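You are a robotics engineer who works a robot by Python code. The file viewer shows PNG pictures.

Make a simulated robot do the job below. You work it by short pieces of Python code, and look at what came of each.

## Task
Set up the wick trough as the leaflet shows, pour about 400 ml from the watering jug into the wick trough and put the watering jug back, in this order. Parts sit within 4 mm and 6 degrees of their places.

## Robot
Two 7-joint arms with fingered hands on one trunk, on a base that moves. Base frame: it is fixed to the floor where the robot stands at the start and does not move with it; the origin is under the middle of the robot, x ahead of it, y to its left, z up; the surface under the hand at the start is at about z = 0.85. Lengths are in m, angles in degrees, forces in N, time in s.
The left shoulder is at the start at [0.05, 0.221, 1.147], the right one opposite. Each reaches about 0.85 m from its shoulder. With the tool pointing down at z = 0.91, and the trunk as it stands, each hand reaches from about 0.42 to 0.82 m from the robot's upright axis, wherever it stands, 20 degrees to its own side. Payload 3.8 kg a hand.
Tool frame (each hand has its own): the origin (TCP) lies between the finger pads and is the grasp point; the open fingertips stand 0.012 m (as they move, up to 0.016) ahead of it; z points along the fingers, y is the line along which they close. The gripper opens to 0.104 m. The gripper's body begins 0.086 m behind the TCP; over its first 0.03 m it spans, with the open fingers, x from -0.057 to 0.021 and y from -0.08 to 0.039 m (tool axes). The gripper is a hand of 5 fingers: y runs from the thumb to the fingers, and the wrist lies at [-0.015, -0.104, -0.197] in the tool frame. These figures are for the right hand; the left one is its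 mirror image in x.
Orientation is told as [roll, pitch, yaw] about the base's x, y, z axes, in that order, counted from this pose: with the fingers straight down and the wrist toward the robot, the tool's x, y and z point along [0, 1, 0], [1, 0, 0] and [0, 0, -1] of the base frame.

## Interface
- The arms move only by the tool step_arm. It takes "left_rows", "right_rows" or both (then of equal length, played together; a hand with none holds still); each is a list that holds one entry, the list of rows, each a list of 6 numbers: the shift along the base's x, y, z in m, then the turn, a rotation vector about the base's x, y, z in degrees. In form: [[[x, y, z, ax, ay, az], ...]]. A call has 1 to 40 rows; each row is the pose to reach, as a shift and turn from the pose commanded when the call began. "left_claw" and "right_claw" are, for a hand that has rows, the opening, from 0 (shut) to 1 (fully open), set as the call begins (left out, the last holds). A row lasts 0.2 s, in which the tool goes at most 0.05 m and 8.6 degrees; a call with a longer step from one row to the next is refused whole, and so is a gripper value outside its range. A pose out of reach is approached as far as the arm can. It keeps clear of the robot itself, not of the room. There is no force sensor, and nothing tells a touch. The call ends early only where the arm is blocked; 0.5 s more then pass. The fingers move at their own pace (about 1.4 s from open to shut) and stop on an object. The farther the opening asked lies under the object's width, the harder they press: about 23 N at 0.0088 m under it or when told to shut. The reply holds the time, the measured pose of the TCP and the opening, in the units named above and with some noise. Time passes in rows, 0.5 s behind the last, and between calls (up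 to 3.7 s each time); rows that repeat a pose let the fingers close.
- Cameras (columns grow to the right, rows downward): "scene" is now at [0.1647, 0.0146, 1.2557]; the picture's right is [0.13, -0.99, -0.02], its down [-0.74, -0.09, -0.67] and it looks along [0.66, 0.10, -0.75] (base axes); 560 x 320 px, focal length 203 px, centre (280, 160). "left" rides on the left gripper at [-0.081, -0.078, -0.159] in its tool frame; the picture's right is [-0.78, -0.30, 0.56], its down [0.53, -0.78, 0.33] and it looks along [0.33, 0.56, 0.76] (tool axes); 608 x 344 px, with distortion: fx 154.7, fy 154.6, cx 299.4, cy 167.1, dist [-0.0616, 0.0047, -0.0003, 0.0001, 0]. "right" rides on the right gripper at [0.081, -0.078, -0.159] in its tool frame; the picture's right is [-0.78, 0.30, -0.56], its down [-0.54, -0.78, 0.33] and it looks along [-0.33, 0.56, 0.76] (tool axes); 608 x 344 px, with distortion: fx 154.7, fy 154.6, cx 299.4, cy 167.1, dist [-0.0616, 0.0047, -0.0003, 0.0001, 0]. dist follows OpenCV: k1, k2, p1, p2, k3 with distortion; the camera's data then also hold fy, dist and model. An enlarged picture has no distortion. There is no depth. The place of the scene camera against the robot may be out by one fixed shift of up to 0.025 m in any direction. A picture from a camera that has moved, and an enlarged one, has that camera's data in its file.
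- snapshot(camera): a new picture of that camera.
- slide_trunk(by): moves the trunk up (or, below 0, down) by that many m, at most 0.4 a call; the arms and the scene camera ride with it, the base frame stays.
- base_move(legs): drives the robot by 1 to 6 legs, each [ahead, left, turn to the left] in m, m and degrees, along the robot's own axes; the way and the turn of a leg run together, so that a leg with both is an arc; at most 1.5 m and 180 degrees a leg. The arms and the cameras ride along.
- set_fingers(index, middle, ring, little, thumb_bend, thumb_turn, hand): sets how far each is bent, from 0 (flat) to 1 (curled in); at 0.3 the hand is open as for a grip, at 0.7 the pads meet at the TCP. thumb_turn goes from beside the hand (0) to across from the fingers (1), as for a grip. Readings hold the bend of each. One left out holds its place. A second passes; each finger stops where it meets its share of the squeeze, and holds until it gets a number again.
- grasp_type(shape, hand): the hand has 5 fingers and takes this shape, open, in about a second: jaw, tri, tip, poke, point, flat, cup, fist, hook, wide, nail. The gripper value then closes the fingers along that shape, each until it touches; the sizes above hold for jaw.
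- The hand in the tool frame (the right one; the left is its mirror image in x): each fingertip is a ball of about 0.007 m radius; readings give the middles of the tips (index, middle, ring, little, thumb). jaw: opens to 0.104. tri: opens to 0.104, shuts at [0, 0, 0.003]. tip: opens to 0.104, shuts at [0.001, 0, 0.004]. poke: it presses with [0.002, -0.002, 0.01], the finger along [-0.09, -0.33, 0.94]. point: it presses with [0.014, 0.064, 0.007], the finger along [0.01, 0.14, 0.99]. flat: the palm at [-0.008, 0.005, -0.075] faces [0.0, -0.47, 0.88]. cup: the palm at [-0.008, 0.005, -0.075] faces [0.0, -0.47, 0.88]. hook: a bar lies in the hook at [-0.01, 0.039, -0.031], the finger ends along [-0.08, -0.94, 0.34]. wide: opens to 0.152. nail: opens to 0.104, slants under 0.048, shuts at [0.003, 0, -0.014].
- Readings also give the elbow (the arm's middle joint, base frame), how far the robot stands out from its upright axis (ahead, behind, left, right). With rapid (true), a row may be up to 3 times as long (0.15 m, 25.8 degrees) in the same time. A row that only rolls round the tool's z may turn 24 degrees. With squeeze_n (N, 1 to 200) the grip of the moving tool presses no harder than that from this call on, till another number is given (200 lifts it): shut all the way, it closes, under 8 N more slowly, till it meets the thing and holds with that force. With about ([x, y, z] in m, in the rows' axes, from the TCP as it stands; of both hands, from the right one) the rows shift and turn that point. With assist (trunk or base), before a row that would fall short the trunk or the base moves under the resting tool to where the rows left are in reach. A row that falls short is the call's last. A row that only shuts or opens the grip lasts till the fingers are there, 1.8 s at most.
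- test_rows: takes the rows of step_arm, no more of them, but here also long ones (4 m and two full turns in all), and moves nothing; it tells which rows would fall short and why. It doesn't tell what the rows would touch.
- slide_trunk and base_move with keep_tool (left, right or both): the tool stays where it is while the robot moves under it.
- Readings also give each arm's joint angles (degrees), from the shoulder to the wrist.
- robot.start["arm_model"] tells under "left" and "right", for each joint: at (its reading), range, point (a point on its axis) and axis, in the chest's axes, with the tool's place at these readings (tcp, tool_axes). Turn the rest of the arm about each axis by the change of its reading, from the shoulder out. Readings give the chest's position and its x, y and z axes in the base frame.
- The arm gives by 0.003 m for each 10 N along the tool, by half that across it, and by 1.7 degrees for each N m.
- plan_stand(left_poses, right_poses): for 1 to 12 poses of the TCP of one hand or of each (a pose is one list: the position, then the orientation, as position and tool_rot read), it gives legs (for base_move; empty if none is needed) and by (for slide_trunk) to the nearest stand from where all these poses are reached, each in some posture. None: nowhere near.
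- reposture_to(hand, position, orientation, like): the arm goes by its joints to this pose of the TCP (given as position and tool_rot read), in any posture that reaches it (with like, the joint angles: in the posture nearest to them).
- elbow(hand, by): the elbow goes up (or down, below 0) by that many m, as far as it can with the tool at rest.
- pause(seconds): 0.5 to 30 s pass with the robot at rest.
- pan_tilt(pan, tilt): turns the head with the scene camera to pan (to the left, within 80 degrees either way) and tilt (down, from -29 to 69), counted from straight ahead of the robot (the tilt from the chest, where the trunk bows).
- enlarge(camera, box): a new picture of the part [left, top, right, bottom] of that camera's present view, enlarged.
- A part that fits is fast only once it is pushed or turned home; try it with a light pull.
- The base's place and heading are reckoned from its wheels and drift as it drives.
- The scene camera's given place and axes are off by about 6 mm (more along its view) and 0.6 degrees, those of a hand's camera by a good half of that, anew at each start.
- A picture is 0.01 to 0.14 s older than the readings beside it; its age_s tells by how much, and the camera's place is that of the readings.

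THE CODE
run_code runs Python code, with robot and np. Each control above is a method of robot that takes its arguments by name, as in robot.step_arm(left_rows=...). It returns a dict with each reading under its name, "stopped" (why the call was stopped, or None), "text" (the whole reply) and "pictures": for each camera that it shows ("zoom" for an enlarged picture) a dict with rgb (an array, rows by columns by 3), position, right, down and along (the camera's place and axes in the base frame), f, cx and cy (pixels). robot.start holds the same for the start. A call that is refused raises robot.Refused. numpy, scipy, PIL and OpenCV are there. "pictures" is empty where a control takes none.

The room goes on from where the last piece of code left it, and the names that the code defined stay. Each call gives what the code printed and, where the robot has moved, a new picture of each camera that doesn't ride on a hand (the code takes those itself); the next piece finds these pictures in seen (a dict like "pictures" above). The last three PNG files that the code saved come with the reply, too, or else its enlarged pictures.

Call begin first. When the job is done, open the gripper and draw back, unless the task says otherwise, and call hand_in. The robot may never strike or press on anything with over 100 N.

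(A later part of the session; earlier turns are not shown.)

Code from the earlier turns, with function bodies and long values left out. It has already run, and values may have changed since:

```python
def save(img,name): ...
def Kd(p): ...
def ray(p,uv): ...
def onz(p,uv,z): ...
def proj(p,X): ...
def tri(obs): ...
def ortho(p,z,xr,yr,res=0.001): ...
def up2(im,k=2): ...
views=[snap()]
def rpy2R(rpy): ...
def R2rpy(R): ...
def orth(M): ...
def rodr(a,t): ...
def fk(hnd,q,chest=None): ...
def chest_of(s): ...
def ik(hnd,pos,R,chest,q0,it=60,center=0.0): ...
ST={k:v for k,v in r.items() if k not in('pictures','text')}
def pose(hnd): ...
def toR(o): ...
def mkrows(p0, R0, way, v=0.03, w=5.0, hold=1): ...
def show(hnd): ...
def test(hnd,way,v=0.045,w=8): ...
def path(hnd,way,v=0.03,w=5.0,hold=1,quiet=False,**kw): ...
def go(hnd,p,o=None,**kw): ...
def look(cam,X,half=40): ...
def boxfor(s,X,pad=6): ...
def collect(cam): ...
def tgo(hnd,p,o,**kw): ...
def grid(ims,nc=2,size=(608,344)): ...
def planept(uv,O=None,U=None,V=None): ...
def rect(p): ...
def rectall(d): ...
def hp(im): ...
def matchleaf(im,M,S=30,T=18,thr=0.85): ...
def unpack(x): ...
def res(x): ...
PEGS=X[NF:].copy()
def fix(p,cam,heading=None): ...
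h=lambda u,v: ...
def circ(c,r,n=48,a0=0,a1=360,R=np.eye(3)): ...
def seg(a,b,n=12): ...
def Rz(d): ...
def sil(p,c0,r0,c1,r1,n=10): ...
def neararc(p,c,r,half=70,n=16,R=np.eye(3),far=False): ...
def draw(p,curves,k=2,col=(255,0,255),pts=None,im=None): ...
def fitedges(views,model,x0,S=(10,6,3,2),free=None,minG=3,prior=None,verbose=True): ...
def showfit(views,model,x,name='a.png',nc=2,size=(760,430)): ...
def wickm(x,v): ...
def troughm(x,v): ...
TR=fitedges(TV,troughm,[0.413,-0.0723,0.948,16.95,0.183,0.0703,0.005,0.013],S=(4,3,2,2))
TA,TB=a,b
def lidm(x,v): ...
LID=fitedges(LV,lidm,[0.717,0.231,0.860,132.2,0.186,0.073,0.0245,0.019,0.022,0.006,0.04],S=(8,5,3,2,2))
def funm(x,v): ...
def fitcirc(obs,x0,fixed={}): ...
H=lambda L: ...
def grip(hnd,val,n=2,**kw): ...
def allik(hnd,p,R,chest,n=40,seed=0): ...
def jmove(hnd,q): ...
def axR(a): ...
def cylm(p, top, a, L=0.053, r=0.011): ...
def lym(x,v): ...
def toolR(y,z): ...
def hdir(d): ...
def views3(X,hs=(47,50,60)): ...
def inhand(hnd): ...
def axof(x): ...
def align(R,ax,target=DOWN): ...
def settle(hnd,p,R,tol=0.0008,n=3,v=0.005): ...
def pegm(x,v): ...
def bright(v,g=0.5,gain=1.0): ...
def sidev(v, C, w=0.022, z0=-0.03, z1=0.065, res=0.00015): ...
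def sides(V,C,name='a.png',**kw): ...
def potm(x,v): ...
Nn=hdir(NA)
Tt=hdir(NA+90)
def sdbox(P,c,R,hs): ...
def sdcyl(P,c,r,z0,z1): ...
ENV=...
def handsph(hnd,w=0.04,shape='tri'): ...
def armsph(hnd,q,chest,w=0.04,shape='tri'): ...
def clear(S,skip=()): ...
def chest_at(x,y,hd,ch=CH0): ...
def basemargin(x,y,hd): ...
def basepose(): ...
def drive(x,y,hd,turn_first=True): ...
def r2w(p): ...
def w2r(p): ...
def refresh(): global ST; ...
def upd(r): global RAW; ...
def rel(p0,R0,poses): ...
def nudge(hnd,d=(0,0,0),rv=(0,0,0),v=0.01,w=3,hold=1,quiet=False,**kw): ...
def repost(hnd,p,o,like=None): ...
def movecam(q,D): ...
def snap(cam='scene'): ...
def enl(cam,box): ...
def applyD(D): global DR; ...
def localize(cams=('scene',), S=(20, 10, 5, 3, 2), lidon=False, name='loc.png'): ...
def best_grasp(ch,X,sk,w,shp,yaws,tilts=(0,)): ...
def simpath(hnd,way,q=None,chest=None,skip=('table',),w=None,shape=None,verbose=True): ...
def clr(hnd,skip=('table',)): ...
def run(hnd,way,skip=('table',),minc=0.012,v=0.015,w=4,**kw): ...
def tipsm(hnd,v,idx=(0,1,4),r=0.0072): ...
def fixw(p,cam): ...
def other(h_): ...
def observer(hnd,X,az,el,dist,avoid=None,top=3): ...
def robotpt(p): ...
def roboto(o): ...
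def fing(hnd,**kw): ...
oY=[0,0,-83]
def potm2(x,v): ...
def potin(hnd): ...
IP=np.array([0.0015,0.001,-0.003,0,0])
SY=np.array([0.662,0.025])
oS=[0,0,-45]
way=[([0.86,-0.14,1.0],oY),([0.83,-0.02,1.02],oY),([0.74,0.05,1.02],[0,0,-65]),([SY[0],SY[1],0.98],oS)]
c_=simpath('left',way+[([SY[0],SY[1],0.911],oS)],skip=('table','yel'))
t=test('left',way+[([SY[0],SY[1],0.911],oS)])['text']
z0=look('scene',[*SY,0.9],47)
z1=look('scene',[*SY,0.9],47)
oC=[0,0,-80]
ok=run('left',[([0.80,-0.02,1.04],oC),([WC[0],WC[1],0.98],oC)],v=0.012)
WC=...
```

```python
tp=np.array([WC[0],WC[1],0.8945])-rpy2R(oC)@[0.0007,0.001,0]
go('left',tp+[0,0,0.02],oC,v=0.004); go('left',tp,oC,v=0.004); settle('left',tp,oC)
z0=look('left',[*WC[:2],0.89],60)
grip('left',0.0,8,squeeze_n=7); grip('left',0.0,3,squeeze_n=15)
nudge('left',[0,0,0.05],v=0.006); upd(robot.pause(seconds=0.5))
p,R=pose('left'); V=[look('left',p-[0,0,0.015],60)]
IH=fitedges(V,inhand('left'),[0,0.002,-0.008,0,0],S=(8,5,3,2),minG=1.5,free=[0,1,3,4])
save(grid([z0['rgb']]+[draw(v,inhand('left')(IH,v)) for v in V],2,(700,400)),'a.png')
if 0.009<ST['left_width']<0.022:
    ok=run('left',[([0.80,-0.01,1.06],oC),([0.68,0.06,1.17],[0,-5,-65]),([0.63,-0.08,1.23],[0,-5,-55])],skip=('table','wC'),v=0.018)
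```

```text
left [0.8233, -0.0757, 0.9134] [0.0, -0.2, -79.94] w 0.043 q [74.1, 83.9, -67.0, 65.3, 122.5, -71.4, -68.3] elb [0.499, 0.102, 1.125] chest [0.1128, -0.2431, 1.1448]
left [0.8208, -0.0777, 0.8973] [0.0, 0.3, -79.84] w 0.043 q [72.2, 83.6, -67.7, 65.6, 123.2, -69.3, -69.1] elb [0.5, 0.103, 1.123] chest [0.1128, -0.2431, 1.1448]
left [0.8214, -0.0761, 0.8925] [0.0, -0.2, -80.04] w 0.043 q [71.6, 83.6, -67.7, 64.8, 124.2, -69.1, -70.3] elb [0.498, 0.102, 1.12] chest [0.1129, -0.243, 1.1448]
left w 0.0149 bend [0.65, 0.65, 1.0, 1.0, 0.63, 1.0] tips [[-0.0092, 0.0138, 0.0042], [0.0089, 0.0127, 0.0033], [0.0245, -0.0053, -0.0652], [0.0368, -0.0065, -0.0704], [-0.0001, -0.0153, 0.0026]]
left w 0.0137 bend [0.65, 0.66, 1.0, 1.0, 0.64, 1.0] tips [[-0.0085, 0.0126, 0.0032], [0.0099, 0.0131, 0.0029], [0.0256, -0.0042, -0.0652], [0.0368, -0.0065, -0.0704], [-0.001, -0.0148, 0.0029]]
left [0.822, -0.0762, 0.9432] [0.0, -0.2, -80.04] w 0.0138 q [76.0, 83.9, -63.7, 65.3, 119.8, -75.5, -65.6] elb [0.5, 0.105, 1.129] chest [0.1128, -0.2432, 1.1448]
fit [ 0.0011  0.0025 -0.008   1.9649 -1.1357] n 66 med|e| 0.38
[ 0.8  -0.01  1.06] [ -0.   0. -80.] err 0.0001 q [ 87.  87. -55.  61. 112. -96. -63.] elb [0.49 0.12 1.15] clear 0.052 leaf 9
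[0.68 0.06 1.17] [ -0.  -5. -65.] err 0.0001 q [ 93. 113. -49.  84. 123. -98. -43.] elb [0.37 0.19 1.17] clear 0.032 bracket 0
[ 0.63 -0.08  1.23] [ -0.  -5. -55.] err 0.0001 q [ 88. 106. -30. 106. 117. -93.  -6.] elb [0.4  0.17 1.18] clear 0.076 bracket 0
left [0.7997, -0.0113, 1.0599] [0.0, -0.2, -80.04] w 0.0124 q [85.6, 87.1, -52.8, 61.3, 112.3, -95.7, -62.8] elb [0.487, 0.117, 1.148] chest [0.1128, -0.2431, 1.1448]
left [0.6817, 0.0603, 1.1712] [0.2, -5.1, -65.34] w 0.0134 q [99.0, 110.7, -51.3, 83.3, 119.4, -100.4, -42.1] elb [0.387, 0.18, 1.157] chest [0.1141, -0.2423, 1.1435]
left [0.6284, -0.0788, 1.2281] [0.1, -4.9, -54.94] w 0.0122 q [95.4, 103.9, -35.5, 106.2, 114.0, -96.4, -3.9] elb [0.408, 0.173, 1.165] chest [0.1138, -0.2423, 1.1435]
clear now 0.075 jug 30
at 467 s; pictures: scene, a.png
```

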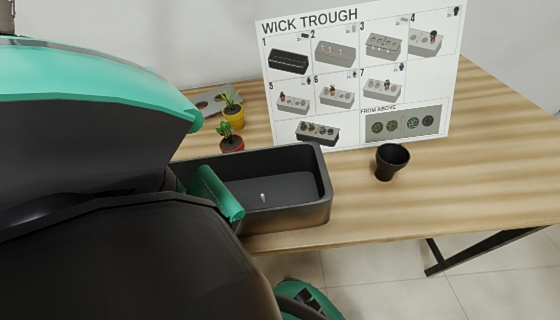

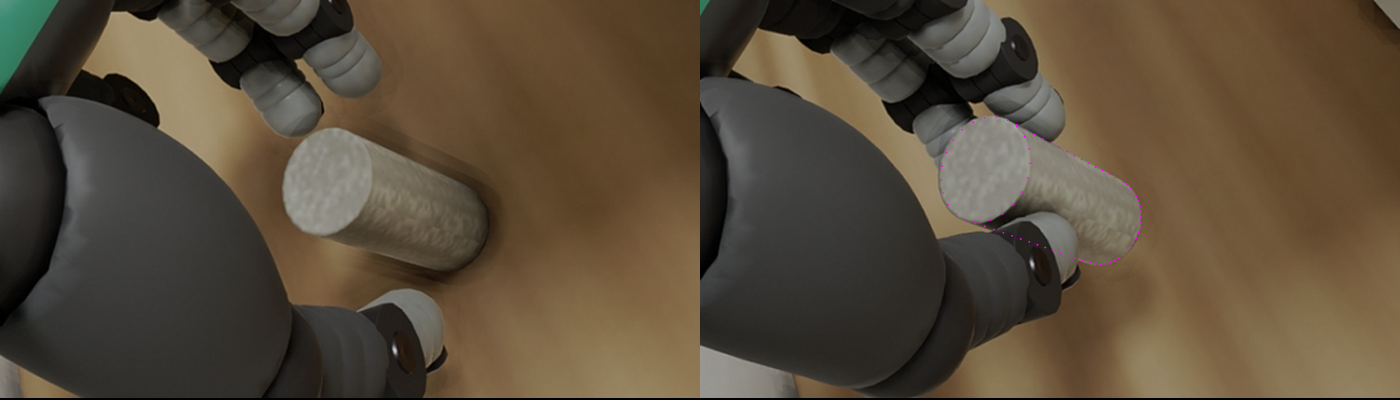

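```python
ENV.pop('wC')
b=basepose(); drive(b[0]-Nn[0]*0.07,b[1]-Nn[1]*0.07,b[2])
drive(0.0,-0.10,0,turn_first=True); upd(robot.pan_tilt(pan=0,tilt=45)); upd(robot.pause(seconds=0.5)); localize(); show('left'); show('right')
Rp=align(rpy2R([0,0,8]),axof(IH)); bot=IH[:3]+axof(IH)*0.053; Pp=PEGS[2]-Rp@bot; print(Pp,R2rpy(Rp))
ok=run('left',[([0.45,0.05,1.20],[0,0,-10]),(Pp+[0,0,0.10],Rp)],v=0.02)
print(test('left',[(Pp-[0,0,0.03],Rp)])['text']); simpath('left',[(Pp-[0,0,0.03],Rp)],skip=('table','trough'))
q,e=ik('left',Pp,Rp,chest_of(ST),ST['left_joint angles'])
ob=observer('right',PEGS[2],-80,48,0.36,avoid=np.vstack([armsph('left',q,chest_of(ST)),armsph('left',ST['left_joint angles'],chest_of(ST))]),top=5)
```

```text
base [0.0338, -0.2525, -37.04] margin 0.124
base [-0.0036, -0.1029, 0.26] margin 0.131
leaf n 70 D [ 0.0023  0.0025 -0.5021] med 0.08
fit [ 0.0023  0.0018 -0.4561] n 375 med|e| 0.12
DR [ 0.0029  0.0026 -0.6004] base [-0.002, -0.1013, -0.2] margin 0.129
left [0.3252, 0.3414, 1.2279] [0.1, -5.0, -17.7] w 0.0121 q [95.4, 104.0, -35.6, 106.2, 114.1, -96.3, -4.0] elb [0.003, 0.407, 1.164] chest [0.0125, -0.1, 1.143]
right [0.3466, -0.3421, 1.1696] [0.4, -4.6, 15.3] w 0.0362 q [80.0, 81.8, -19.0, 135.0, 100.4, -95.5, 38.5] elb [0.109, -0.611, 1.151] chest [0.0125, -0.1, 1.143]
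[ 0.4248 -0.1241  0.9285] [-1.9649 -1.1357  8.0195]
[0.45 0.05 1.2 ] [  0.   0. -10.] err 0.0001 q [ 104.   46.  -48.  112.   79. -110.   49.] elb [0.27 0.31 1.18] clear 0.097 jug 30
[ 0.425 -0.124  1.028] [-2. -1.  8.] err 0.0001 q [  95.   21.  -72.  119.   55. -112.   94.] elb [0.34 0.2  1.13] clear 0.036 jug 30
left [0.4505, 0.048, 1.2004] [0.1, -0.1, -10.3] w 0.012 q [111.4, 50.0, -57.3, 112.6, 84.2, -103.3, 49.5] elb [0.255, 0.326, 1.199] chest [0.0127, -0.1014, 1.1453]
left [0.4242, -0.1218, 1.0299] [-2.2, -0.8, 8.2] w 0.0126 q [109.8, 24.1, -83.9, 120.0, 66.4, -100.8, 101.0] elb [0.327, 0.213, 1.189] chest [0.0136, -0.1018, 1.1429]
clear now 0.068 trough 18
every row is in reach
left fingertips at the last pose, as now bent (base frame): [[0.437, -0.131, 0.893], [0.434, -0.112, 0.893], [0.414, -0.098, 0.961], [0.411, -0.086, 0.965], [0.408, -0.126, 0.893]]
[ 0.425 -0.124  0.898] [-2. -1.  8.] err 0.0001 q [ 99.  23. -98. 122.  49. -93. 109.] elb [0.33 0.21 1.14] clear 0.044 jug 30
obs (array([ 0.5698, -0.2893,  1.0001]), [20, -15, 45], 0.06, 0.132, -0.88)
obs (array([ 0.5771, -0.2681,  1.0176]), [0, -15, 75], 0.064, 0.129, -0.74)
obs (array([ 0.5497, -0.2432,  1.0176]), [0, -15, 90], 0.064, 0.086, -0.51)
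obs (array([ 0.5992, -0.2528,  1.0537]), [-20, -15, 90], 0.065, 0.122, -0.88)
obs (array([ 0.5656, -0.2353,  1.0366]), [20, -30, 60], 0.071, 0.112, -0.79)
at 482 s; pictures: scene, loc.png
```

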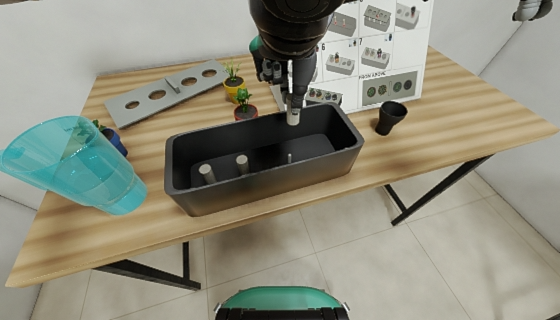

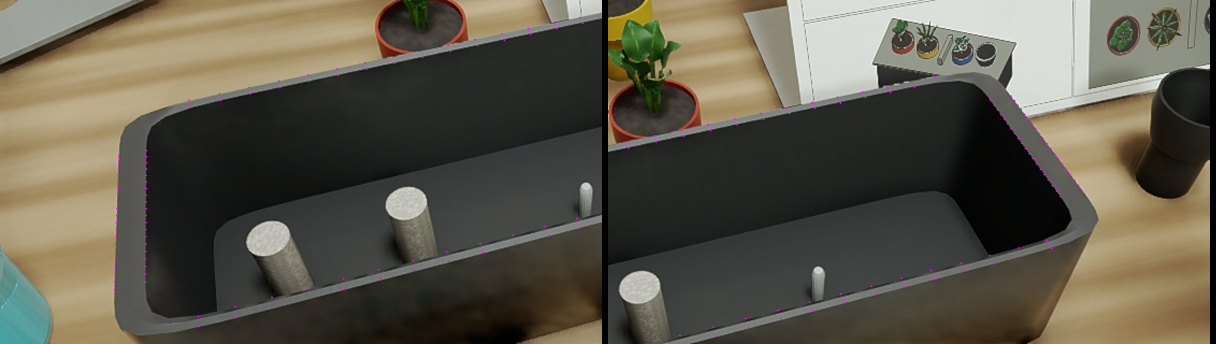

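```python
upd(robot.elbow(hand='left',by=0.035)); show('left')
ok=run('right',[([0.48,-0.35,1.12],[0,-15,50]),([0.57,-0.275,1.025],[0,-15,75])],v=0.02)
upd(robot.pause(seconds=0.5))
p,R=pose('left'); V=views3(p-[0,0,0.02],(47,50,50))
IH=fitedges(V,inhand('left'),IH,S=(8,5,3,2),minG=1.5); showfit(V,inhand('left'),IH,'b.png')
Rp=align(R,axof(IH)); bot=IH[:3]+axof(IH)*0.053; Pp=PEGS[2]-Rp@bot+[0.001,0,0]; print(Pp,R2rpy(Rp))
go('left',Pp+[0,0,0.055],Rp,v=0.01); go('left',Pp+[0,0,0.016],Rp,v=0.006); upd(robot.pause(seconds=0.5)); clr('left',('table','trough'))
V=views3(PEGS[2]+[0,0,0.02],(47,45,45)); E=sides(V,PEGS[2])
```

```text
left [0.4266, -0.1234, 1.0289] [-2.2, -0.7, 8.2] w 0.0126 q [118.7, 24.4, -91.5, 120.1, 71.8, -93.8, 103.7] elb [0.316, 0.21, 1.235] chest [0.0154, -0.1011, 1.1434]
[ 0.48 -0.35  1.12] [  0. -15.  50.] err 0.0002 q [ 64.  74. -26. 111. 107. -72. -15.] elb [ 0.14 -0.6   1.11] clear 0.178 funnel 11
[ 0.57  -0.275  1.025] [  0. -15.  75.] err 0.0002 q [ 71.  45. -38.  83. 103. -81. -46.] elb [ 0.26 -0.52  1.05] clear 0.075 leaf 18
right [0.4774, -0.3504, 1.1192] [0.2, -15.1, 50.1] w 0.0362 q [63.6, 74.3, -24.8, 111.2, 107.5, -72.2, -15.8] elb [0.141, -0.599, 1.109] chest [0.0146, -0.1008, 1.1434]
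right [0.5711, -0.2764, 1.0261] [0.0, -15.1, 75.0] w 0.0362 q [71.0, 44.9, -38.4, 82.4, 103.6, -80.9, -46.3] elb [0.257, -0.517, 1.056] chest [0.015, -0.1007, 1.143]
clear now 0.075 leaf 18
fit [ 0.0005  0.0004 -0.011  -0.8514 -0.4429] n 176 med|e| 0.64
[ 0.4276 -0.1228  0.9255] [ 0.8514 -0.4429  8.1669]
left [0.4259, -0.1212, 0.9826] [0.9, -0.6, 8.1] w 0.0127 q [115.8, 22.0, -97.0, 119.8, 67.6, -92.7, 105.6] elb [0.324, 0.202, 1.221] chest [0.0127, -0.1004, 1.1452]
left [0.4289, -0.1237, 0.9411] [0.9, -0.5, 8.3] w 0.0127 q [112.2, 20.7, -101.7, 119.5, 62.1, -90.0, 108.6] elb [0.33, 0.195, 1.2] chest [0.0135, -0.1004, 1.1457]
clear now 0.072 red 6
right dirs [array([-0.0747, -0.9972]), array([ 0.8177, -0.5757]), array([0.9894, 0.1455])]
at 493 s; pictures: scene, b.png, a.png
```

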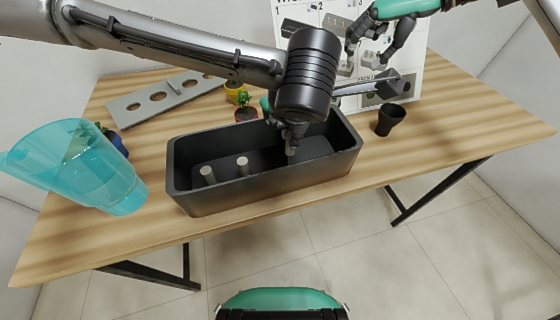

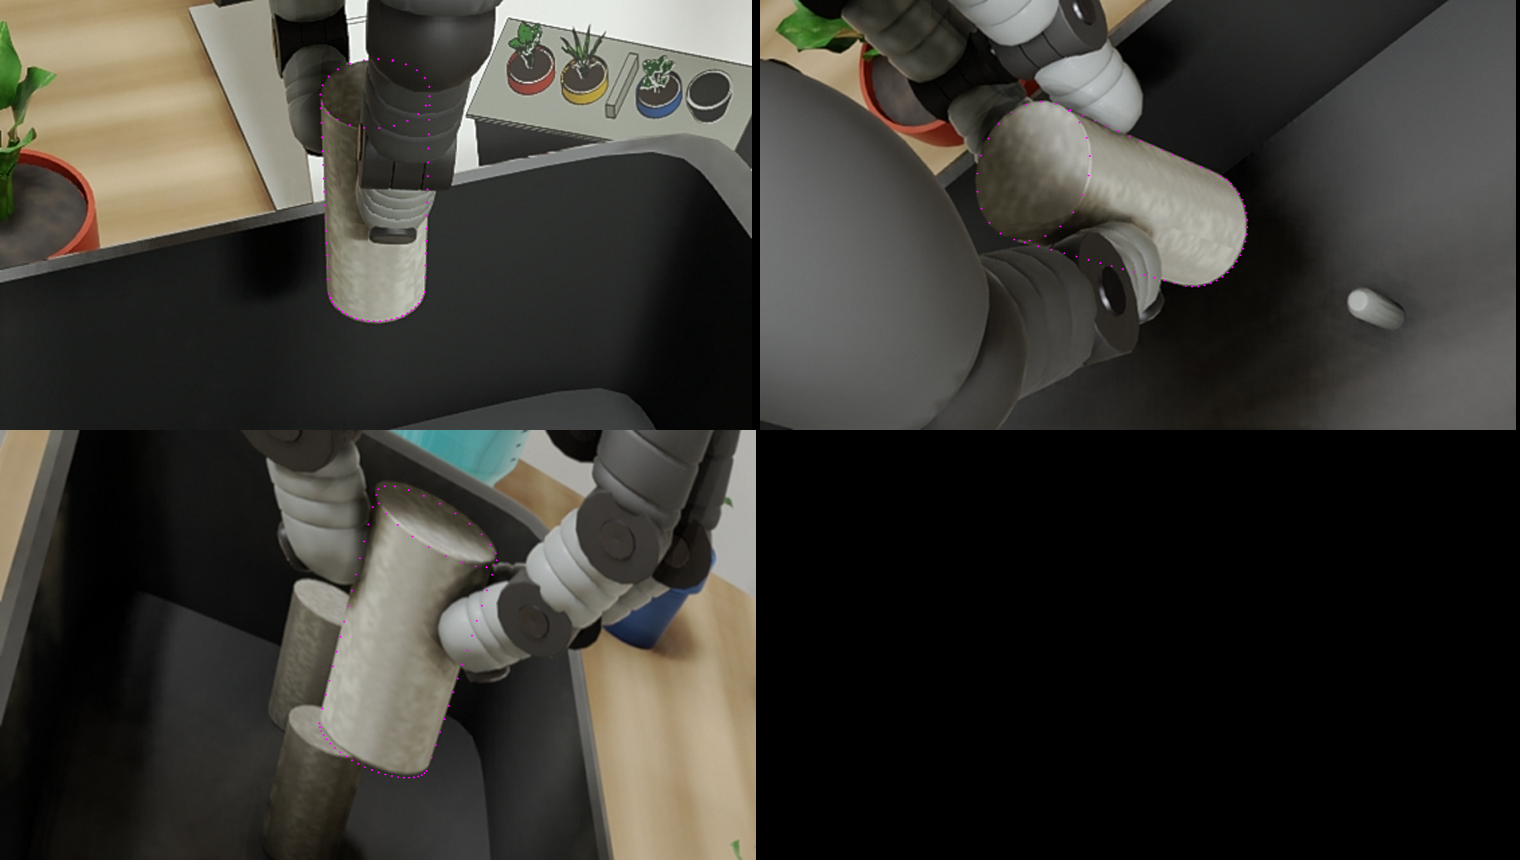

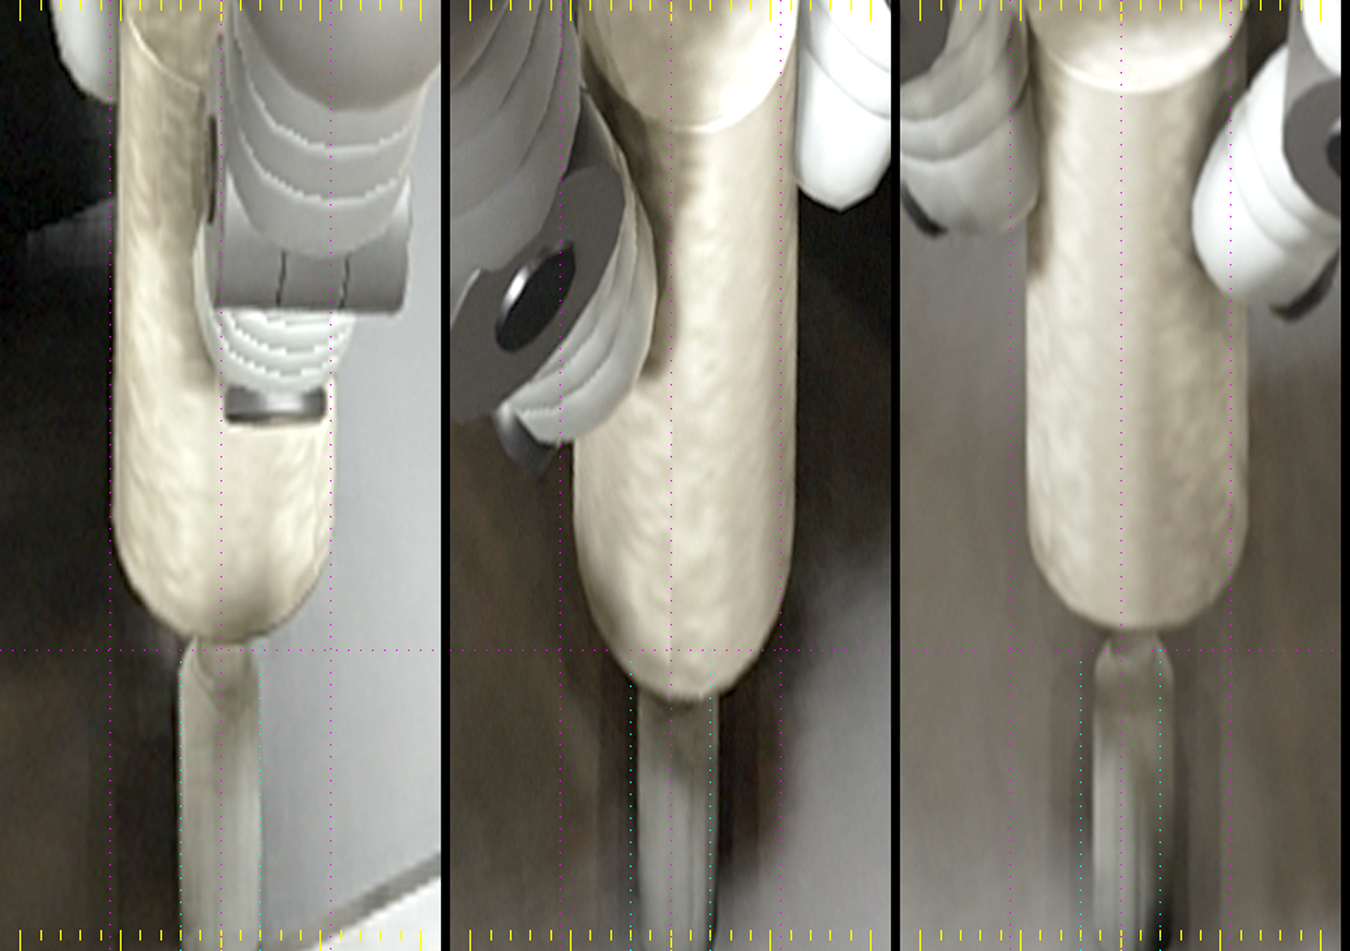

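```python
nudge('left',[-0.0002,0.0002,-0.012],v=0.002,hold=2)
V=views3(PEGS[2]+[0,0,0.015],(47,45,45)); E=sides(V,PEGS[2],'a.png',z0=-0.03,z1=0.04)
```

```text
left [0.4292, -0.1237, 0.9285] [0.8, -0.5, 8.2] w 0.0136 q [111.0, 20.4, -102.8, 119.4, 60.5, -89.5, 109.3] elb [0.332, 0.193, 1.196] chest [0.0134, -0.1005, 1.1457]
right dirs [array([-0.0747, -0.9972]), array([ 0.8214, -0.5703]), array([0.9894, 0.1454])]
at 495 s; pictures: scene, a.png
```

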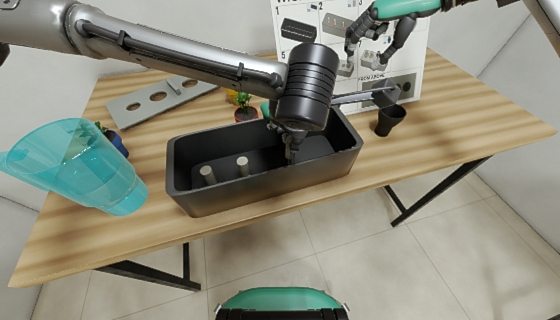

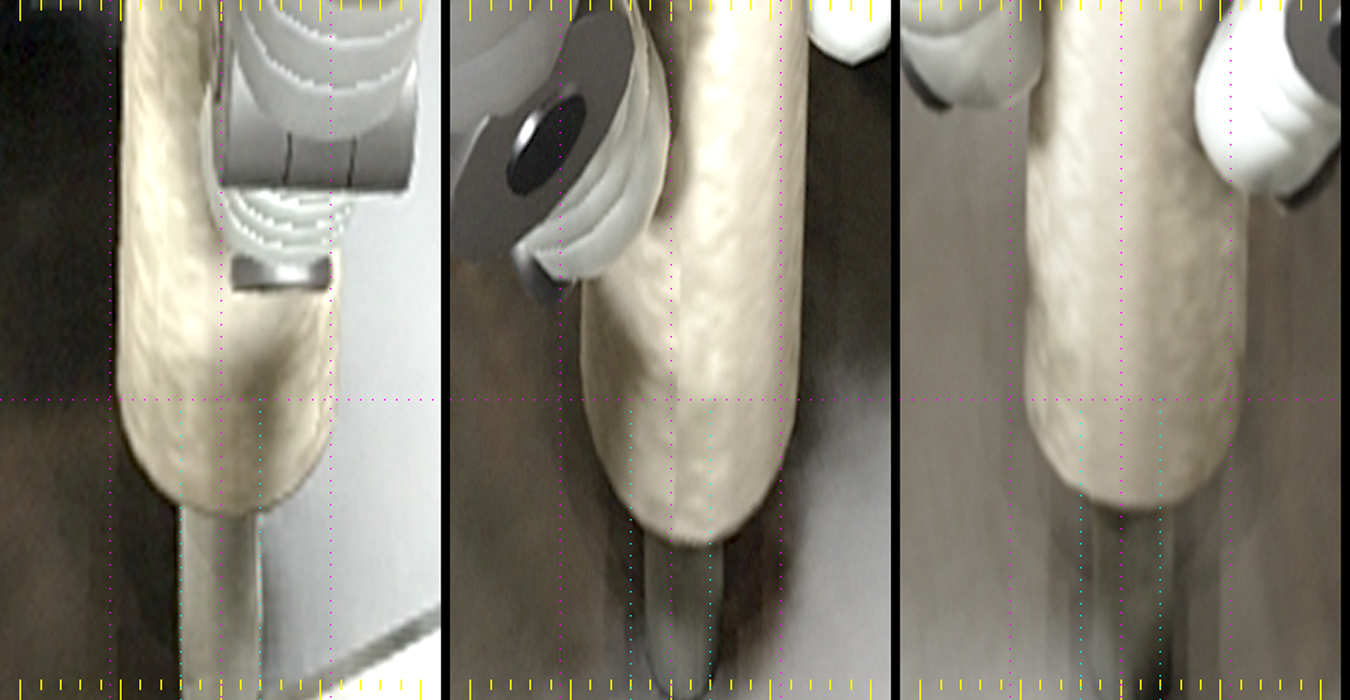

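```python
nudge('left',[-0.0001,0.0005,-0.002],v=0.001,hold=1)
nudge('left',[0,0,-0.013],v=0.0015,hold=2)
V=views3(PEGS[2]+[0,0,0.005],(47,45,45)); E=sides(V,PEGS[2],'a.png',z0=-0.04,z1=0.05)
```

```text
left [0.4284, -0.1239, 0.9263] [0.8, -0.5, 8.2] w 0.0136 q [110.8, 20.5, -103.0, 119.6, 60.1, -89.4, 109.5] elb [0.334, 0.196, 1.192] chest [0.0134, -0.1005, 1.1457]
left [0.4281, -0.1243, 0.9135] [0.8, -0.5, 8.2] w 0.0136 q [109.5, 20.2, -104.1, 119.4, 58.4, -88.9, 110.3] elb [0.332, 0.192, 1.186] chest [0.0134, -0.1005, 1.1457]
right dirs [array([-0.0747, -0.9972]), array([ 0.8216, -0.57  ]), array([0.9894, 0.1454])]
at 498 s; pictures: scene, a.png
```

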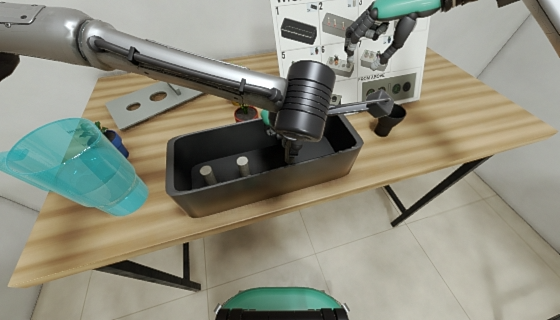

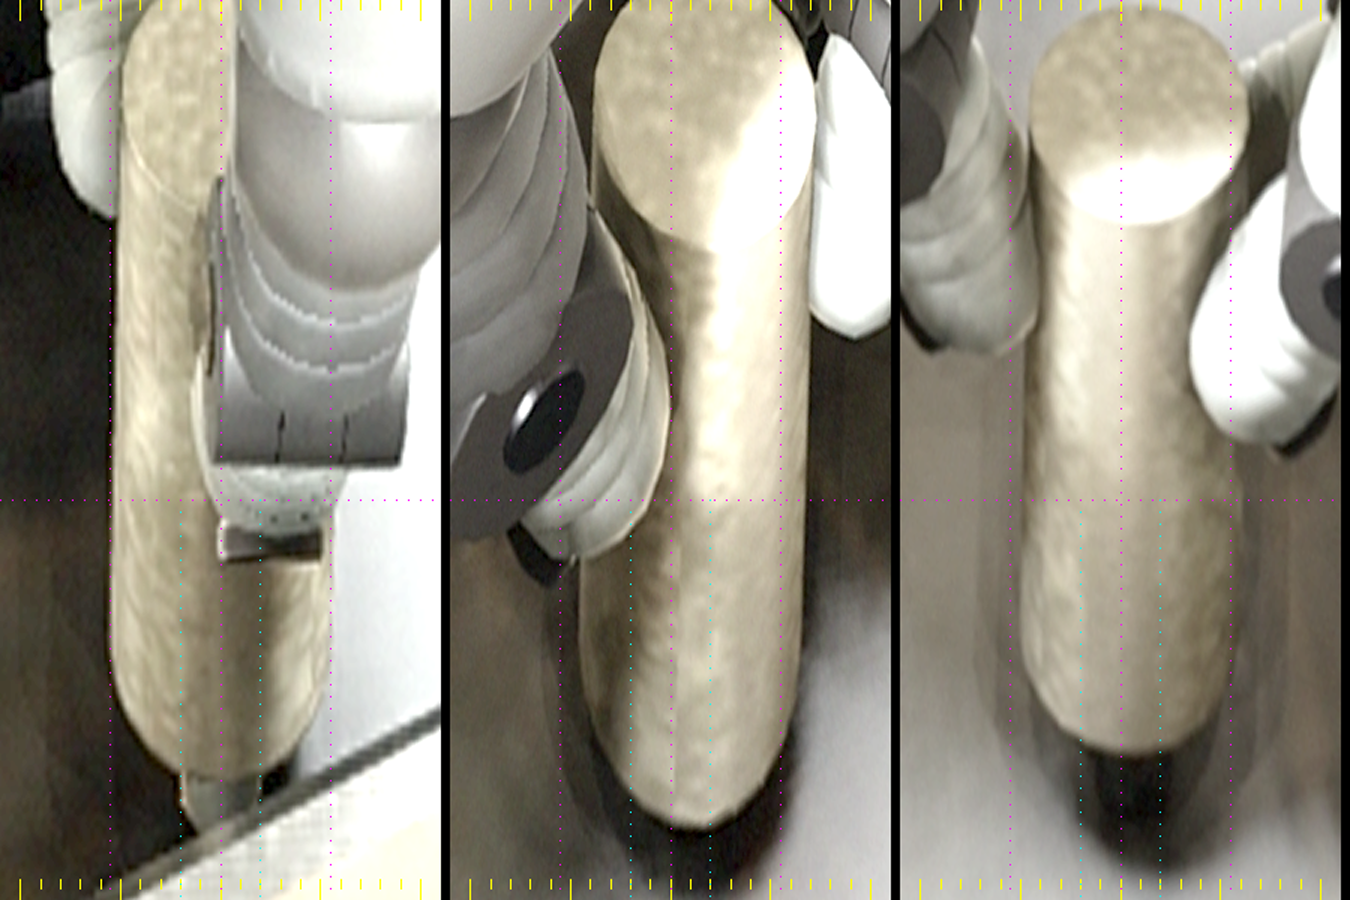

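```python
nudge('left',[-0.0004,0.0005,-0.014],v=0.002,hold=1)
nudge('left',[0,0,-0.005],v=0.001,hold=2)
nudge('left',[0,0,0.002],v=0.002,hold=1)
grip('left',0.22,3); grip('left',0.36,3)
nudge('left',[0,0,0.04],v=0.005); nudge('left',[0,0,0.11],v=0.015)
run('left',[([0.47,0.10,1.18],[0,0,-20])],v=0.02); upd(robot.pause(seconds=0.5))
ims=[]
for i in range(3):
    V=views3(PEGS[i]+[0,0,0.0],(47,45,45))
    Wk=fitedges(V,wickm,[PEGS[i][0]+0.001,PEGS[i][1],0.908,0.011,0.855],S=(8,5,3,2),minG=2); ims+=[draw(v,wickm(Wk,v)) for v in V]
save(grid(ims,3,(520,300)),'a.png')
```

```text
left [0.4282, -0.1237, 0.8997] [0.8, -0.5, 8.2] w 0.0136 q [108.2, 19.9, -105.4, 119.2, 56.5, -88.3, 111.1] elb [0.336, 0.192, 1.182] chest [0.0134, -0.1005, 1.1457]
left [0.4292, -0.1235, 0.8982] [0.6, -0.8, 8.2] w 0.014 q [110.1, 19.6, -106.2, 119.5, 57.4, -87.6, 111.9] elb [0.335, 0.19, 1.182] chest [0.0136, -0.0997, 1.1404]
left [0.4295, -0.1231, 0.8985] [0.7, -0.7, 8.2] w 0.0138 q [110.2, 19.8, -106.1, 119.6, 57.6, -87.7, 111.8] elb [0.335, 0.19, 1.182] chest [0.0145, -0.1014, 1.1405]
left w 0.0245 bend [0.61, 0.62, 0.96, 0.98, 0.6, 1.0] tips [[-0.0096, 0.0177, 0.0034], [0.0092, 0.0184, 0.0033], [0.0249, -0.0073, -0.0567], [0.0373, -0.0072, -0.0656], [-0.0004, -0.0191, 0.003]]
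left w 0.0381 bend [0.55, 0.56, 0.95, 0.96, 0.55, 1.0] tips [[-0.0089, 0.0258, 0.0043], [0.0078, 0.026, 0.0027], [0.0253, -0.0069, -0.0551], [0.0355, -0.0093, -0.0622], [0.0002, -0.0273, 0.0022]]
left [0.4293, -0.123, 0.9376] [0.8, -0.6, 8.2] w 0.0381 q [112.8, 20.9, -101.4, 119.9, 62.4, -90.3, 108.6] elb [0.331, 0.196, 1.196] chest [0.0147, -0.1014, 1.1406]
left [0.4277, -0.1225, 1.0464] [0.8, -0.6, 8.2] w 0.0381 q [120.0, 22.2, -90.6, 116.5, 74.5, -96.3, 100.3] elb [0.316, 0.202, 1.244] chest [0.0128, -0.1007, 1.1454]
[0.47 0.1  1.18] [  0.   0. -20.] err 0.0001 q [123.  63. -77. 111.  95. -87.  31.] elb [0.19 0.37 1.21] clear 0.087 trough 14
left [0.4701, 0.1004, 1.1814] [-0.1, 0.3, -19.9] w 0.0381 q [123.3, 62.9, -76.4, 110.2, 95.1, -87.2, 30.7] elb [0.198, 0.365, 1.209] chest [0.0138, -0.1004, 1.1451]
clear now 0.164 jug 11
fit [0.376  0.048  0.9069 0.011  0.8554] n 131 med|e| 0.4
fit [ 0.3984 -0.0226  0.9081  0.011   0.8556] n 129 med|e| 0.5
fit [ 0.4282 -0.122   0.9081  0.0109  0.8552] n 145 med|e| 0.41
at 513 s; pictures: scene, a.png
```

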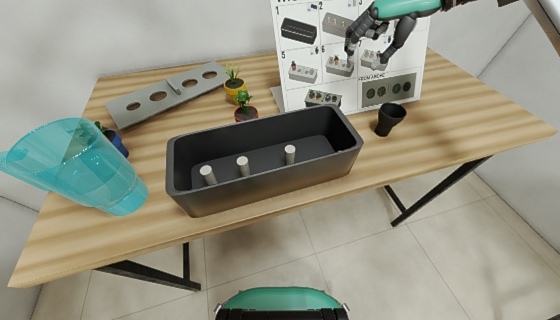

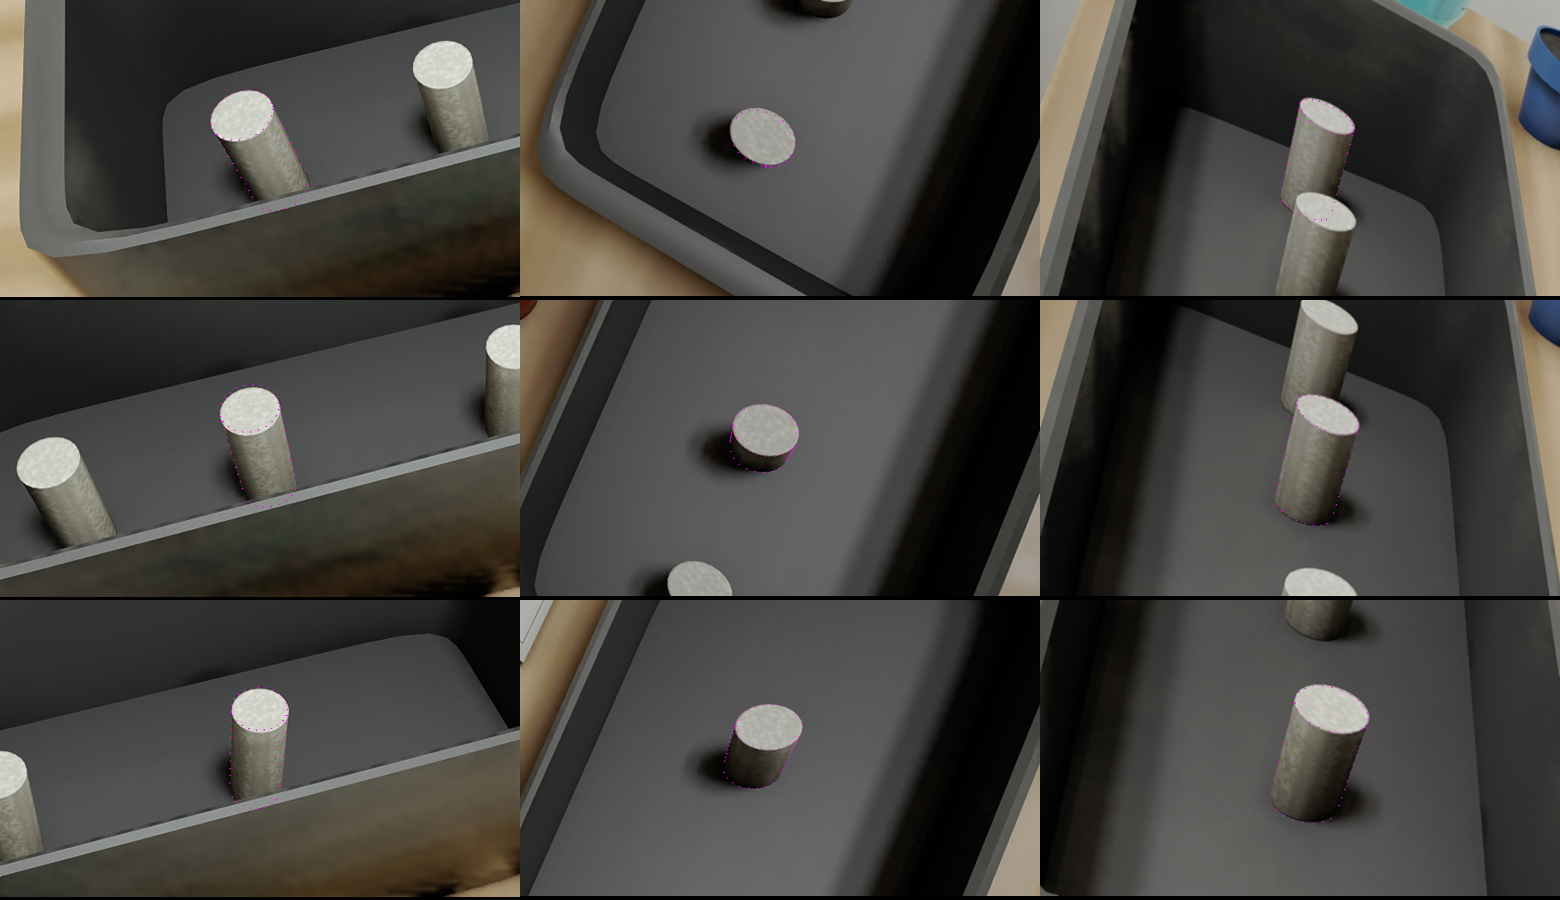

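```python
s=snap('scene'); print('left foot',onz(s,(200,289),0),'right foot',onz(s,(393,224),0))
print('base front',onz(s,(280,288),0.25),onz(s,(222,303),0.25),onz(s,(345,303),0.25))
ENV['lid']=lambda P:sdbox(P,[LID[0],LID[1],0.855],Rz(LID[3]),[0.1873,0.0766,0.006])
QR=[100,20,-80,70,70,-90,60]
hp_=np.array([LID[0],LID[1],0.877])
for hd in(0,10,20,30):
  for t in(0.15,0.22,0.30):
    n=basemargin(0,0,hd)-0.05; b=Nn*n+Tt*t; ch=chest_at(b[0],b[1],hd); s_='hd %d t %.2f base %.3f %.3f '%(hd,t,b[0],b[1])
    for tl in(0,12):
        q,e=ik('right',hp_,rpy2R([0,0,LID[3]-180]) if tl==0 else rpy2R([tl,0,LID[3]-180]),ch,QR,80,center=0.2)
        s_+=' | e %.3f q %s c %.3f %s'%(e,q.round(0),*clear(armsph('right',q,ch,0.03,'jaw'),('table','lid'))[:2])
    print(s_)
ch=chest_at(-0.02,0,0)
for yaw in(107,):
    for z in(0.975,1.15):
        q,e=ik('right',np.array([TR[0],TR[1],z]),rpy2R([0,0,yaw]),ch,[70,50,-40,100,100,-80,-50],80,center=0.2); print(yaw,z,e,q.round(0))
```

```text
left foot [0.2418 0.322  0.    ] right foot [ 0.5747 -0.7927  0.    ]
base front [ 0.2249 -0.0955  0.25  ] [0.1751 0.1374 0.25  ] [ 0.1726 -0.3551  0.25  ]
hd 0 t 0.15 base 0.007 0.158  | e 0.122 q [ 91. -12. -88.  24.  43. -87.  96.] c -0.013 yel | e 0.111 q [ 90. -21. -81.   5.  37. -71.  96.] c 0.008 yel
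hd 0 t 0.22 base -0.012 0.225  | e 0.067 q [ 91. -21. -86.   4.  44. -77.  84.] c 0.025 jug | e 0.032 q [ 90. -21. -75.   4.  35. -67.  90.] c 0.026 jug
hd 0 t 0.30 base -0.034 0.302  | e 0.038 q [ 90.  -7. -85.  24.  43. -79.  85.] c 0.016 jug | e 0.000 q [ 91. -12. -86.  11.  48. -65.  87.] c 0.015 jug
hd 10 t 0.15 base 0.023 0.162  | e 0.010 q [ 91. -21. -78.   5.  37. -82.  89.] c 0.027 jug | e 0.000 q [ 87.   2. -81.  47.  37. -87. 109.] c 0.074 trough
hd 10 t 0.22 base 0.003 0.230  | e 0.000 q [ 89.  -2. -81.  29.  41. -87.  92.] c 0.025 jug | e 0.000 q [ 86.  13. -80.  55.  37. -86. 107.] c 0.066 jug
hd 10 t 0.30 base -0.018 0.307  | e 0.000 q [ 89.  11. -81.  39.  42. -86.  89.] c 0.014 jug | e 0.000 q [ 84.  23. -77.  60.  37. -83. 101.] c 0.041 jug
hd 20 t 0.15 base 0.026 0.163  | e 0.000 q [ 92.  12. -91.  48.  52. -95. 106.] c 0.093 jug | e 0.000 q [ 87.  22. -85.  67.  42. -93. 118.] c 0.072 red
hd 20 t 0.22 base 0.007 0.231  | e 0.000 q [ 92.  23. -91.  57.  51. -93. 105.] c 0.084 jug | e 0.000 q [ 86.  32. -82.  73.  41. -91. 114.] c 0.075 trough
hd 20 t 0.30 base -0.015 0.308  | e 0.000 q [ 90.  34. -87.  62.  48. -91.  99.] c 0.056 jug | e 0.000 q [ 83.  42. -78.  76.  40. -86. 108.] c 0.069 jug
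hd 30 t 0.15 base 0.009 0.158  | e 0.000 q [ 94.  29. -94.  60.  55. -96. 111.] c 0.094 red | e 0.000 q [ 87.  37. -84.  75.  44. -94. 121.] c 0.068 red
hd 30 t 0.22 base -0.010 0.226  | e 0.000 q [ 92.  39. -91.  67.  52. -94. 108.] c 0.097 jug | e 0.000 q [ 84.  47. -81.  80.  42. -91. 116.] c 0.079 red
hd 30 t 0.30 base -0.032 0.303  | e 0.000 q [ 89.  49. -86.  70.  49. -91. 101.] c 0.065 jug | e 0.000 q [ 80.  57. -76.  82.  42. -86. 110.] c 0.076 jug
107 0.975 4.922939426679321e-16 [ 82.  46. -65. 104. 110. -82. -50.]
107 1.15 7.859210953733905e-16 [105.  39. -63.  92. 125. -94. -43.]
at 513 s; pictures: none, as the robot has not moved
```

```python
v1=fix(views[1],'scene',0); print('room corner',onz(v1,h(563,447),0)); print('left table corner',onz(TA,h(965,575),0.85),'its foot',onz(TA,h(830,437),0),onz(TA,h(803,567),0), 'edge',onz(TA,h(1060,598),0.85),onz(TA,h(930,685),0.85))
print('wall foot',onz(TA,h(598,507),0),onz(TA,h(800,565),0))
BL_=(0.015,0.09,27); print('margin',basemargin(*BL_)); ch=chest_at(*BL_)
yp=LID[3]-180; yf=TR[3]+90
q0,e=ik('right',np.array([0.55,0.1,1.15]),rpy2R([0,0,0]),ch,QR,80,center=0.2)
lw=[([LID[0],LID[1],0.98],[0,0,yp]),([LID[0],LID[1],0.875],[0,0,yp]),([LID[0]-0.02,LID[1],1.10],[0,0,yp]),([0.55,0.17,1.11],[0,0,yp+20]),([0.52,0.14,1.11],[0,0,yp+90]),([0.48,0.08,1.11],[0,0,yf]),([TR[0],TR[1],1.08],[0,0,yf]),([TR[0],TR[1],0.967],[0,0,yf])]
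simpath('right',lw,q=q0,chest=ch,skip=('table','lid'),w=0.015,shape='tri')
```

```text
room corner [0.6004 1.2542 0.    ]
left table corner [-0.0406  0.3804  0.85  ] its foot [-0.1189  0.4294  0.    ] [-0.2713  0.9653  0.    ] edge [-0.143   0.3502  0.85  ] [-0.0922  0.5606  0.85  ]
wall foot [0.5926 1.2472 0.    ] [-0.2584  0.964   0.    ]
margin 0.06764859286332728
[0.716 0.232 0.98 ] [  0.   0. -49.] err 0.0001 q [ 106.    5. -104.   33.   69.  -97.  101.] elb [0.42 0.05 1.17] clear 0.105 wall 9
[0.716 0.232 0.875] [  0.   0. -49.] err 0.0001 q [  96.    3. -106.   30.   67.  -89.  105.] elb [0.42 0.06 1.12] clear 0.083 jug 30
[0.696 0.232 1.1  ] [  0.   0. -49.] err 0.0002 q [ 117.    2. -102.   29.   71. -106.   94.] elb [0.4  0.06 1.23] clear 0.088 jug 30
[0.55 0.17 1.11] [  0.   0. -29.] err 0.0001 q [ 127.   37.  -96.  101.   80. -113.  111.] elb [ 0.43 -0.12  1.26] clear 0.106 bracket 2
[0.52 0.14 1.11] [-0.  0. 41.] err 0.0001 q [124.  66. -88. 120.  87. -79.  43.] elb [ 0.4  -0.25  1.21] clear 0.138 jug 11
[0.48 0.08 1.11] [  0.   0. 107.] err 0.0001 q [116.  74. -82. 110. 128. -83. -38.] elb [ 0.38 -0.28  1.18] clear 0.128 jug 14
[ 0.413 -0.072  1.08 ] [  0.   0. 107.] err 0.0001 q [118. 107. -80. 126. 134. -94. -50.] elb [ 0.24 -0.36  1.13] clear 0.119 trough 18
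[ 0.413 -0.072  0.967] [  0.   0. 107.] err 0.0001 q [111. 115. -95. 132. 123. -81. -63.] elb [ 0.2  -0.37  1.12] clear 0.006 trough 14
at 513 s; pictures: none, as the robot has not moved
```

```python
LEGS=np.array([[0.242,0.322],[-0.119,0.429],[0.575,-0.793]])
def legclear(x,y,hd):
    out=[]
    for l in LEGS:
        d=l-[x,y]; a=np.radians(np.degrees(np.arctan2(d[1],d[0]))-hd); out.append(np.linalg.norm(d)-(0.275-0.045*np.cos(3*a))-0.025)
    return np.round(out,3)
for hd in(25,32,40):
  for t in(0.0,0.04,0.08):
    n=basemargin(0,0,hd)-0.055; b=Nn*n+Tt*t; ch=chest_at(b[0],b[1],hd); s_='hd %d t %.2f base %.3f %.3f legs %s'%(hd,t,b[0],b[1],legclear(b[0],b[1],hd)[:2])
    q,e=ik('right',hp_,rpy2R([0,0,yp]),ch,QR,80,center=0.2); s_+=' | e %.3f q %s c %.3f %s'%(e,q.round(0),*clear(armsph('right',q,ch,0.03,'tri'),('table','lid'))[:2])
    print(s_)
upd(robot.pan_tilt(pan=75,tilt=60)); save(up2(snap('scene')['rgb']),'a.png'); save(up2(snap('left')['rgb']),'b.png'); upd(robot.pan_tilt(pan=0,tilt=45))
```

```text
hd 25 t 0.00 base 0.053 0.015 legs [0.053 0.143] | e 0.023 q [ 90.  -8. -83.  24.  43. -96. 106.] c 0.092 yel
hd 25 t 0.04 base 0.042 0.054 legs [0.039 0.104] | e 0.002 q [ 91. -12. -76.  11.  36. -90.  99.] c 0.059 jug
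hd 25 t 0.08 base 0.031 0.092 legs [0.029 0.067] | e 0.000 q [ 91.   4. -87.  35.  48. -95. 106.] c 0.090 jug
hd 32 t 0.00 base 0.042 0.012 legs [0.08  0.123] | e 0.003 q [ 91. -10. -77.   8.  38. -91. 100.] c 0.067 jug
hd 32 t 0.04 base 0.032 0.051 legs [0.066 0.084] | e 0.000 q [ 92.   8. -89.  36.  51. -97. 108.] c 0.089 red
hd 32 t 0.08 base 0.021 0.089 legs [0.054 0.046] | e 0.000 q [ 93.  18. -93.  48.  55. -97. 111.] c 0.089 red
hd 40 t 0.00 base 0.034 0.010 legs [0.105 0.107] | e 0.000 q [ 92.  16. -91.  40.  54. -99. 113.] c 0.082 red
hd 40 t 0.04 base 0.023 0.048 legs [0.088 0.068] | e 0.000 q [ 94.  25. -95.  51.  58. -99. 115.] c 0.085 red
hd 40 t 0.08 base 0.012 0.087 legs [0.072 0.029] | e 0.000 q [ 95.  33. -95.  59.  58. -98. 116.] c 0.088 red
at 517 s; pictures: scene, a.png, b.png
```

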